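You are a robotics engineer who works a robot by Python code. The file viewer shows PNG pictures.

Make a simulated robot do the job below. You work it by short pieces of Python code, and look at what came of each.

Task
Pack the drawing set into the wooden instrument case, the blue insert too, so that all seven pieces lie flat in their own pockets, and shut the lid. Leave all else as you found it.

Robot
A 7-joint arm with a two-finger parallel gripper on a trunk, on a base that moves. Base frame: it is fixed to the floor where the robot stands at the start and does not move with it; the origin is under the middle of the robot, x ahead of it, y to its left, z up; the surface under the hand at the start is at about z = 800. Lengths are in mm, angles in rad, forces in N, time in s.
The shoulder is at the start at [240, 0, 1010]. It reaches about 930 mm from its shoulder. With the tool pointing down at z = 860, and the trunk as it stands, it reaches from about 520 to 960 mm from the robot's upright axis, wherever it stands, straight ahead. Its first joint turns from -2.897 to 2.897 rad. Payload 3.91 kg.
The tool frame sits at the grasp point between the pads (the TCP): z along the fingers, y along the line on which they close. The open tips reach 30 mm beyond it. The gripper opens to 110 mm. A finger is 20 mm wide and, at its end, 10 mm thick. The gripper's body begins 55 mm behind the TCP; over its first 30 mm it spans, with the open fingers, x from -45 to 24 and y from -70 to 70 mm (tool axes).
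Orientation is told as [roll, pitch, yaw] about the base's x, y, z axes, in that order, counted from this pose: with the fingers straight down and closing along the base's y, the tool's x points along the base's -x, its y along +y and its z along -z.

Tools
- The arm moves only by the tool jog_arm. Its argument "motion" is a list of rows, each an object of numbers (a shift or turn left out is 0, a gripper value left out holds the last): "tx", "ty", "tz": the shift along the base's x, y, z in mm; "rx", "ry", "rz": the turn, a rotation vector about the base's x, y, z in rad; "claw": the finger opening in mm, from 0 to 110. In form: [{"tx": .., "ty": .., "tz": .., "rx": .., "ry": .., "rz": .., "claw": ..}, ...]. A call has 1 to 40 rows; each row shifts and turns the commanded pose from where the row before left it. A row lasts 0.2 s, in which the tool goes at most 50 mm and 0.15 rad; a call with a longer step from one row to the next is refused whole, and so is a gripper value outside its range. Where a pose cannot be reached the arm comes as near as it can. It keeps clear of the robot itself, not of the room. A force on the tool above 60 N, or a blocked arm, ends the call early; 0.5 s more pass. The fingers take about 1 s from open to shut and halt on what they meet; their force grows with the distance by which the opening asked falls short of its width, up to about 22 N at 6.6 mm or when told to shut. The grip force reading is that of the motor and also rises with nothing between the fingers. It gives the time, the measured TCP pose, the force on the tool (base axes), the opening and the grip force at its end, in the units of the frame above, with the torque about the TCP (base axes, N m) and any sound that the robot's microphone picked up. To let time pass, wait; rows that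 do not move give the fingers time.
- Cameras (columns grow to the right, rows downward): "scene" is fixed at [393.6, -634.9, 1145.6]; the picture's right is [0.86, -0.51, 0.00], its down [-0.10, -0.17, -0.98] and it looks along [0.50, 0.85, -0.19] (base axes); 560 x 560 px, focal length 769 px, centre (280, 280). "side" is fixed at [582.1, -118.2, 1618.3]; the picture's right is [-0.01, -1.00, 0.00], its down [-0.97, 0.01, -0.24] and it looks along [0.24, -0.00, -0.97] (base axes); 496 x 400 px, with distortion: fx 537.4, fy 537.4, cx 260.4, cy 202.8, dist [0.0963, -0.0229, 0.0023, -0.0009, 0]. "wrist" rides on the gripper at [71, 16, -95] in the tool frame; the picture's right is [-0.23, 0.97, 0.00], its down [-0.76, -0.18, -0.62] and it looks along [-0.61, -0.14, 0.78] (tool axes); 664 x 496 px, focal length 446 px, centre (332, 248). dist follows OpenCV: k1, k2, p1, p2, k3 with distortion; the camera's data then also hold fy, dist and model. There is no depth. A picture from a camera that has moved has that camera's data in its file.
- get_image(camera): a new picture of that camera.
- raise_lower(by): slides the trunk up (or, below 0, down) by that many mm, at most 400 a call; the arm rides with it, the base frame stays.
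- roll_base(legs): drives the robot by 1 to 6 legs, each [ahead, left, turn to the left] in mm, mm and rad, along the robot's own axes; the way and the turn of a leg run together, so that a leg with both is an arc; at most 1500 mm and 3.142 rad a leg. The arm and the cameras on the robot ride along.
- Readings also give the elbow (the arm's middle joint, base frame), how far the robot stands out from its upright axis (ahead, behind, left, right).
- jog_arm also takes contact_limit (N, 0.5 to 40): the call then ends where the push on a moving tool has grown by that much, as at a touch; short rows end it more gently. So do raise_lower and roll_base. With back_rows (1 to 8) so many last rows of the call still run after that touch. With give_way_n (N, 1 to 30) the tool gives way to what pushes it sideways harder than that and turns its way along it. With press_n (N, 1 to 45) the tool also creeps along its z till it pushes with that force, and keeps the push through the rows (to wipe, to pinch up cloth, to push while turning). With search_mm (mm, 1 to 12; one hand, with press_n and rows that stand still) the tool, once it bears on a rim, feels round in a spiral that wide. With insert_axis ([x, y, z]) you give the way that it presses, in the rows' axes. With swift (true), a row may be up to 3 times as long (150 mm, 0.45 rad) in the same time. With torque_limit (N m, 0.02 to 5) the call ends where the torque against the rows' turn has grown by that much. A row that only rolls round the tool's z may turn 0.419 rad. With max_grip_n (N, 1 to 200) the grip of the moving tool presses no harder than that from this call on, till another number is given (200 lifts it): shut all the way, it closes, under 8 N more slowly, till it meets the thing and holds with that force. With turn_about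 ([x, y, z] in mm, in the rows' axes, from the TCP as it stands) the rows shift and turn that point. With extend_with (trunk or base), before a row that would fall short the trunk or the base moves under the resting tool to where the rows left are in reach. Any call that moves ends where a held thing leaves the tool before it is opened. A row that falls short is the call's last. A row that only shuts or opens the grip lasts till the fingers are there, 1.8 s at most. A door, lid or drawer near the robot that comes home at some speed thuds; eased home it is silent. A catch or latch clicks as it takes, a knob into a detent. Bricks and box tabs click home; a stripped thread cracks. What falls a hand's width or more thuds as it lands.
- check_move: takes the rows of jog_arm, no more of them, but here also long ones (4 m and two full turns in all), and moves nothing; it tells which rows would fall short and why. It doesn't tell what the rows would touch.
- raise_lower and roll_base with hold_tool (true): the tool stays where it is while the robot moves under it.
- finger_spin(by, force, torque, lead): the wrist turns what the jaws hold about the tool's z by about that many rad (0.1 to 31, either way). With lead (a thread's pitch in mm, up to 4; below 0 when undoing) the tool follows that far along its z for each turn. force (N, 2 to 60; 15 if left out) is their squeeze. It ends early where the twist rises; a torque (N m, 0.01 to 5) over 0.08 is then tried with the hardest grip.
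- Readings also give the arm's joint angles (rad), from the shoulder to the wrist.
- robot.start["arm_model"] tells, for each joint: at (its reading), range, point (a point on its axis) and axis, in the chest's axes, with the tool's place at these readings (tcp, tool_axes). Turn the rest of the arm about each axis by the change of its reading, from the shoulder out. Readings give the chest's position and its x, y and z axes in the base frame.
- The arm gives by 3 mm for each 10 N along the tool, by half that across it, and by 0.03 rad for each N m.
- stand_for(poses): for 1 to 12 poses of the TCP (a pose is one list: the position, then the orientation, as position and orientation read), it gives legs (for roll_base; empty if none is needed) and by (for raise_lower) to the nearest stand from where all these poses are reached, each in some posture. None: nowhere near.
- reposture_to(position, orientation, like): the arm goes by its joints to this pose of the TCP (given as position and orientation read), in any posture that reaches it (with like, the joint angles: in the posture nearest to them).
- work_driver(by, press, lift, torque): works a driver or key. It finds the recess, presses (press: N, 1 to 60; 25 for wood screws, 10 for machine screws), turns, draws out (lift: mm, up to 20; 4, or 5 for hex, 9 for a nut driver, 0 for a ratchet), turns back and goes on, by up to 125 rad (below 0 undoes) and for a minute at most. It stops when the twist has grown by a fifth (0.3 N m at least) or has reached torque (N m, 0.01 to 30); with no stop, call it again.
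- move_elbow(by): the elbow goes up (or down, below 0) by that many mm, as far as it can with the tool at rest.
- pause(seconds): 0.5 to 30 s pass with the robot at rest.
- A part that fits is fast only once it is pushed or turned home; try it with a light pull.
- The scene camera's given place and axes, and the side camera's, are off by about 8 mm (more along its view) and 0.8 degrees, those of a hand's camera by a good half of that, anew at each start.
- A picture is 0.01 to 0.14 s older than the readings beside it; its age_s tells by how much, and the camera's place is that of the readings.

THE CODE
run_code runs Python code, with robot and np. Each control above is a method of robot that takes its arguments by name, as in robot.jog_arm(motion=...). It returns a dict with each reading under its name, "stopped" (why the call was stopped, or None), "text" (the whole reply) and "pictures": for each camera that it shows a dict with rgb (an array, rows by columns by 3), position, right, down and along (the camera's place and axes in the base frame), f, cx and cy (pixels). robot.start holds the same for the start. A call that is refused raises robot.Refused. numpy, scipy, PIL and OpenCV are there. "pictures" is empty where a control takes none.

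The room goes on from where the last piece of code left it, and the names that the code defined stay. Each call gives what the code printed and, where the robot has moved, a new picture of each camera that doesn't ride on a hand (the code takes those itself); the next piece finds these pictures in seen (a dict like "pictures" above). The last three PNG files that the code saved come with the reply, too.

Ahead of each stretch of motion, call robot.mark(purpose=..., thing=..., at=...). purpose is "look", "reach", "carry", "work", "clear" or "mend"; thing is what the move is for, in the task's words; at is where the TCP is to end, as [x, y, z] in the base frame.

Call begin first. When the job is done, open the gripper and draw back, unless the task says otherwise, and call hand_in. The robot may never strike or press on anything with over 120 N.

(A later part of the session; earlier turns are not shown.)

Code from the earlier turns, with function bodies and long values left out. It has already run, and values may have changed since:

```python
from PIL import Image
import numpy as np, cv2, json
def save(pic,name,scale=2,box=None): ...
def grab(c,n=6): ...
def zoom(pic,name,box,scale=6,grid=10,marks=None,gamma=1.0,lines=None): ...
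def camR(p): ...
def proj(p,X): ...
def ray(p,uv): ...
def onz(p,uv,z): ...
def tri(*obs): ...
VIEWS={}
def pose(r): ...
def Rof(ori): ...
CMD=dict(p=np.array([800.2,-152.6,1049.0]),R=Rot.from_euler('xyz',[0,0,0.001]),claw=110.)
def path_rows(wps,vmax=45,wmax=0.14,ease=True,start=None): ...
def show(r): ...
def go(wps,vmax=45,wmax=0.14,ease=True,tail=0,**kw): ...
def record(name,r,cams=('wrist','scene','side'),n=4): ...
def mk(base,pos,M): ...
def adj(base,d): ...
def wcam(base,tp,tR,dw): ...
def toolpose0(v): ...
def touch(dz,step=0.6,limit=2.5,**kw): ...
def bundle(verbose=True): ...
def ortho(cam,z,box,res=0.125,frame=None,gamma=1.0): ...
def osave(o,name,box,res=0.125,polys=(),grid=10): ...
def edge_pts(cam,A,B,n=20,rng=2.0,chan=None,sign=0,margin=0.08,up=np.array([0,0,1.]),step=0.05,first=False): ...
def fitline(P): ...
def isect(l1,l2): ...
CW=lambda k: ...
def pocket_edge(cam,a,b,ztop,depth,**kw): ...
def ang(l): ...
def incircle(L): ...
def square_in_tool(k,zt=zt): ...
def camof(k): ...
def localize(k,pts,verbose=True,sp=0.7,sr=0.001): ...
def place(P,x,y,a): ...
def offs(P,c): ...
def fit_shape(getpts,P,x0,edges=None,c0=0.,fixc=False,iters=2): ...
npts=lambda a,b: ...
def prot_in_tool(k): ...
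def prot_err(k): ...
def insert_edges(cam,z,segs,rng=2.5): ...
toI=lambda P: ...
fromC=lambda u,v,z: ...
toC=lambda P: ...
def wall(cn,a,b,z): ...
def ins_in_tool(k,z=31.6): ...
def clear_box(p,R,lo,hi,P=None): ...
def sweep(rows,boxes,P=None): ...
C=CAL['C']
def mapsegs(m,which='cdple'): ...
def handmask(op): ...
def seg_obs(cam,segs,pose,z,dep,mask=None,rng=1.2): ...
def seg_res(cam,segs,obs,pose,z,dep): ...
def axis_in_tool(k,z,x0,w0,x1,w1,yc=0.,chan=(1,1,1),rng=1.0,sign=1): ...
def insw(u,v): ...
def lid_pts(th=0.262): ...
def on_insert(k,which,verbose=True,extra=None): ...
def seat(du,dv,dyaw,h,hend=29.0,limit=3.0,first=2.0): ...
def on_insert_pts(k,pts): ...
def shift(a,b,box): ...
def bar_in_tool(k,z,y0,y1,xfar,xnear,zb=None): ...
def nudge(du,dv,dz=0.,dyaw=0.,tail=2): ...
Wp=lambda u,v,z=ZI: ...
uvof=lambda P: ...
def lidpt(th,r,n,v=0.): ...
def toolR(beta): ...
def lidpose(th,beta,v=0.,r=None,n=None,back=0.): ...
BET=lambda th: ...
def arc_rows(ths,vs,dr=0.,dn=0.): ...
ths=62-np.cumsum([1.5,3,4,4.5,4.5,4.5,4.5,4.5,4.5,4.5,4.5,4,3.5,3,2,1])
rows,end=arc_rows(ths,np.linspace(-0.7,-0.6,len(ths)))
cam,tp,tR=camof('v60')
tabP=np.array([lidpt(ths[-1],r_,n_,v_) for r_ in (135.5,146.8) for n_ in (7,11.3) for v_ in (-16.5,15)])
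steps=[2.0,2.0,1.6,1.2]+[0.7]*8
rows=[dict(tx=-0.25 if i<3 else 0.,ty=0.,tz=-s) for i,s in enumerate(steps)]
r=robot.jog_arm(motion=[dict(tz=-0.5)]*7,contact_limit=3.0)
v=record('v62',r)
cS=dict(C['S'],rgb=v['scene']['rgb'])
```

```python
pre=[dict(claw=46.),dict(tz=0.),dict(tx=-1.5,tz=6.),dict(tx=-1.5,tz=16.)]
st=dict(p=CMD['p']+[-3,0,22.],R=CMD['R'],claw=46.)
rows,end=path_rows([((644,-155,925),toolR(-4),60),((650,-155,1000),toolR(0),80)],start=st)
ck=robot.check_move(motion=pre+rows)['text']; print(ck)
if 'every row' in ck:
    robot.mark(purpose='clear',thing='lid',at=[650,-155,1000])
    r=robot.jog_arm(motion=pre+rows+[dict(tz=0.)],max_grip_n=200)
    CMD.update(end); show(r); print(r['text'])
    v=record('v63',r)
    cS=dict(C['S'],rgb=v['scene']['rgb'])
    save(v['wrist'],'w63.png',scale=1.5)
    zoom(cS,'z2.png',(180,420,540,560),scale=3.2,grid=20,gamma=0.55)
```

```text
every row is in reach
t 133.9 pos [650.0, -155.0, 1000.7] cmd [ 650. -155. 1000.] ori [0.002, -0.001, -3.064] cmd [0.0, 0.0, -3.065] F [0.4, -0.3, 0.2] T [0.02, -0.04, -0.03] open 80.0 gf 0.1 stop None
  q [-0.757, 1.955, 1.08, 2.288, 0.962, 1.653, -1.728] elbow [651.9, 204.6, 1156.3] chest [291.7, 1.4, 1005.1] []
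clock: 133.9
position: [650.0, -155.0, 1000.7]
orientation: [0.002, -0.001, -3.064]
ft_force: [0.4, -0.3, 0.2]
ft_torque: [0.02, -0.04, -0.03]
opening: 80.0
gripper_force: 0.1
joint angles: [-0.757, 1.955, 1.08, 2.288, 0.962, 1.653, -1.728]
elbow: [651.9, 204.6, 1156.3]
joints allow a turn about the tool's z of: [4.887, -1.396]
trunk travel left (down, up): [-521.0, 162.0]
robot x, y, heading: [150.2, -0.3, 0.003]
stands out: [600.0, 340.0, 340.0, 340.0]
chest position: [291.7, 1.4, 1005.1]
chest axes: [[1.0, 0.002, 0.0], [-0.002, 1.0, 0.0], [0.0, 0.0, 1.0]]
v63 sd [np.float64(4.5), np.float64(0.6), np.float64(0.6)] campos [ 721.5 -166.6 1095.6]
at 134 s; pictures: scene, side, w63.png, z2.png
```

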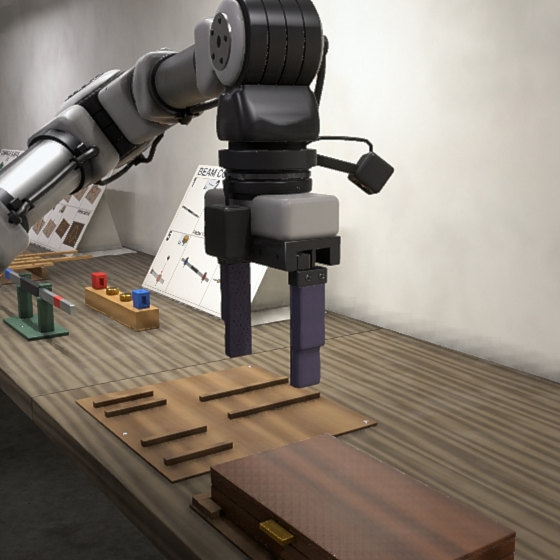

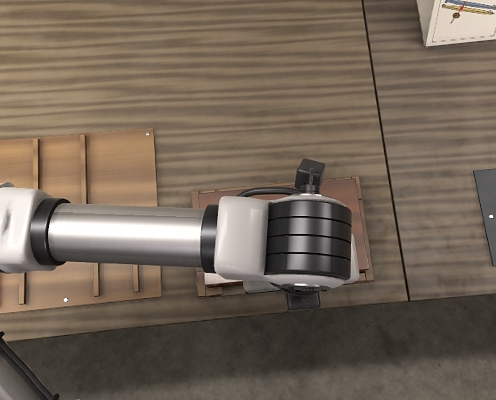

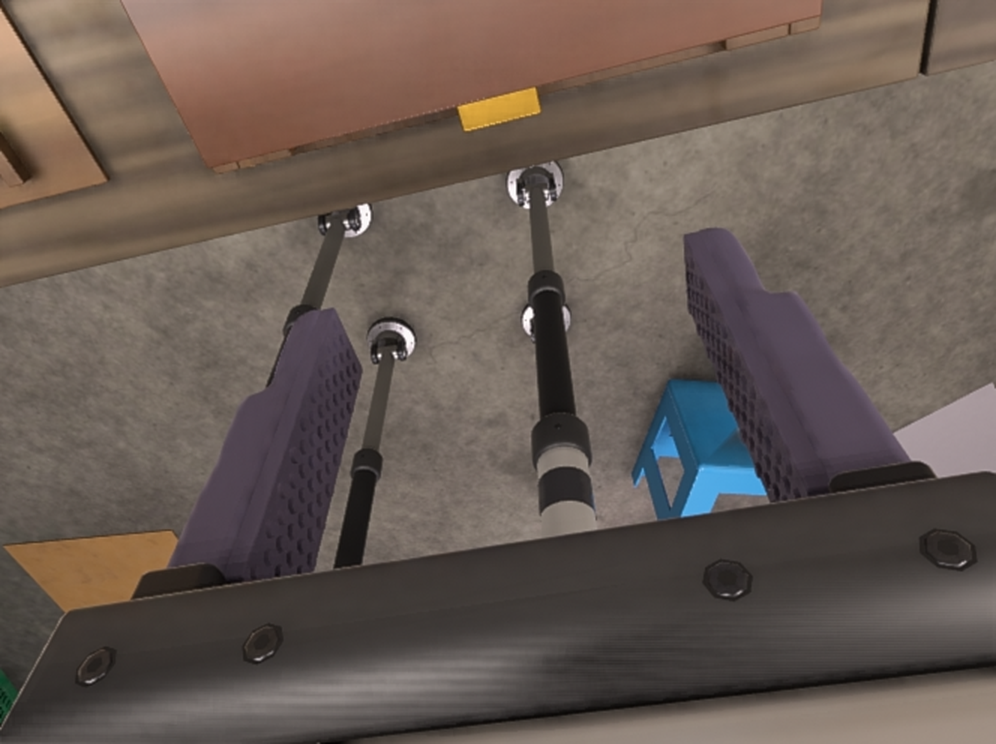

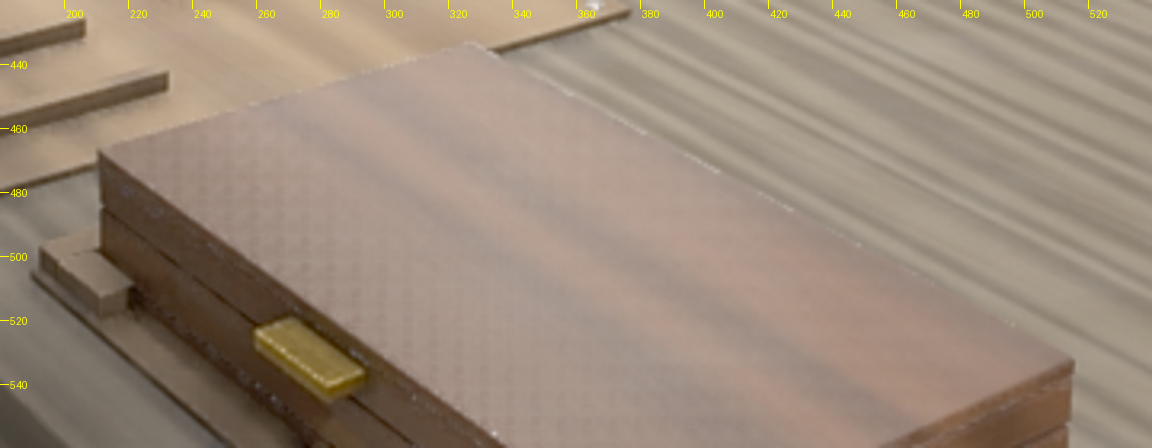

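```python
v=VIEWS['v63']; cS=dict(C['S'],rgb=v['scene']['rgb'])
for n,px,(u_,v_) in [('front-left',(210.5,466.5),(-67.2,117.1)),('back-left',(327.5,432.8),(67.2,117.1)),('back-right',(515.7,532.0),(67.2,-117.1))]:
    zs=np.arange(830,855,0.1); e=[np.linalg.norm(proj(cS,fromC(u_,v_,z))-px) for z in zs]; i=int(np.argmin(e)); print(n,'top z',round(zs[i],1),'res px',round(e[i],1))
a=Image.new('RGB',(1120,960))
a.paste(Image.fromarray(np.asarray(VIEWS['v0']['scene']['rgb']).astype(np.uint8)),(0,0)); a.paste(Image.fromarray(np.asarray(v['scene']['rgb']).astype(np.uint8)),(560,0))
a.paste(Image.fromarray(np.asarray(VIEWS['v0']['side']['rgb']).astype(np.uint8)),(0,560)); a.paste(Image.fromarray(np.asarray(v['side']['rgb']).astype(np.uint8)),(560,560))
a.save('cmp.png')
im1=zoom(cS,None,(195,455,255,515),scale=9,grid=10,gamma=0.55); im2=zoom(cS,None,(465,500,525,560),scale=9,grid=10,gamma=0.55)
b=Image.new('RGB',(1080,540)); b.paste(im1,(0,0)); b.paste(im2,(540,0)); b.save('seam.png')
```

```text
front-left top z 843.6 res px 0.6
back-left top z 844.1 res px 0.3
back-right top z 842.9 res px 1.5
at 134 s; pictures: cmp.png, seam.png
```

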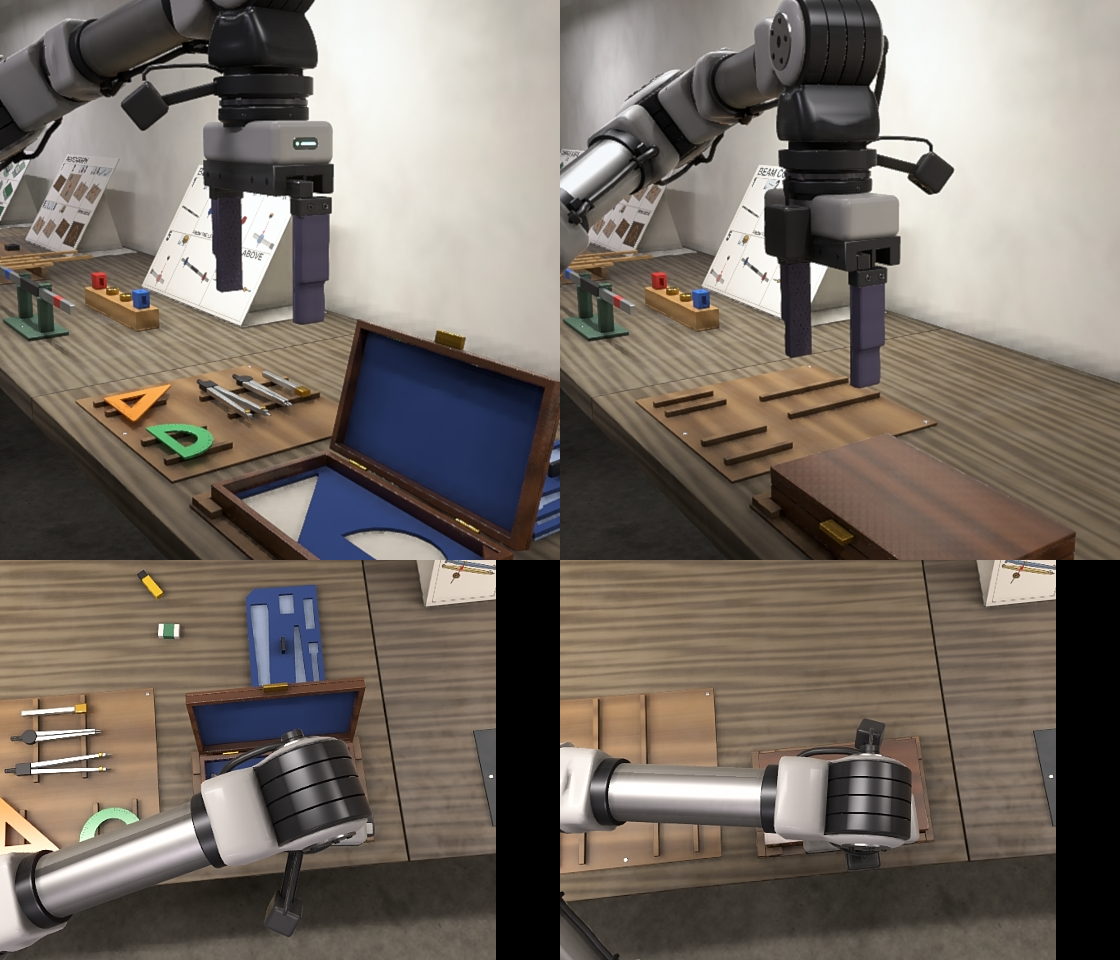

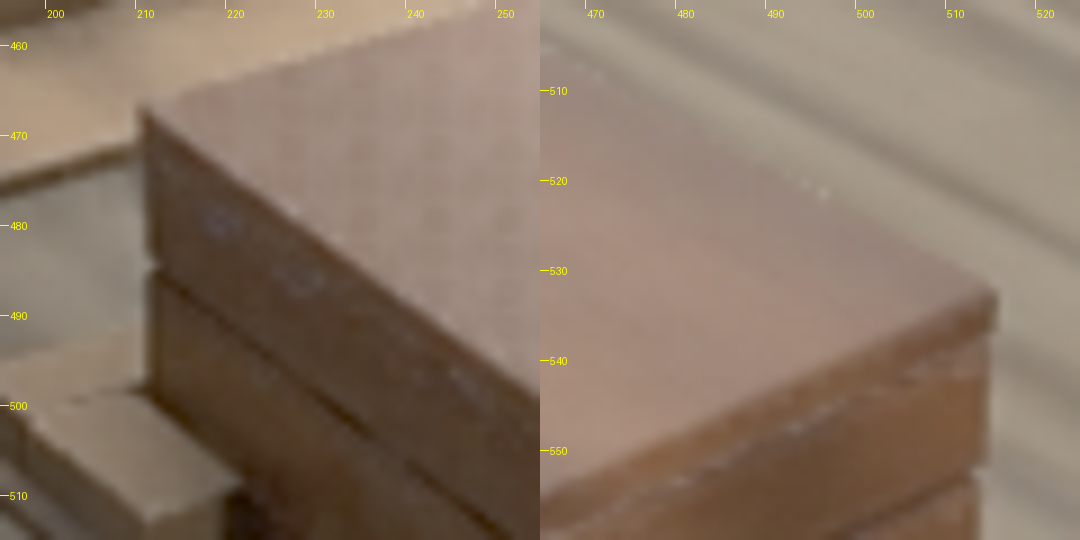

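Request:
hand_in()

```text
Handed in.
```

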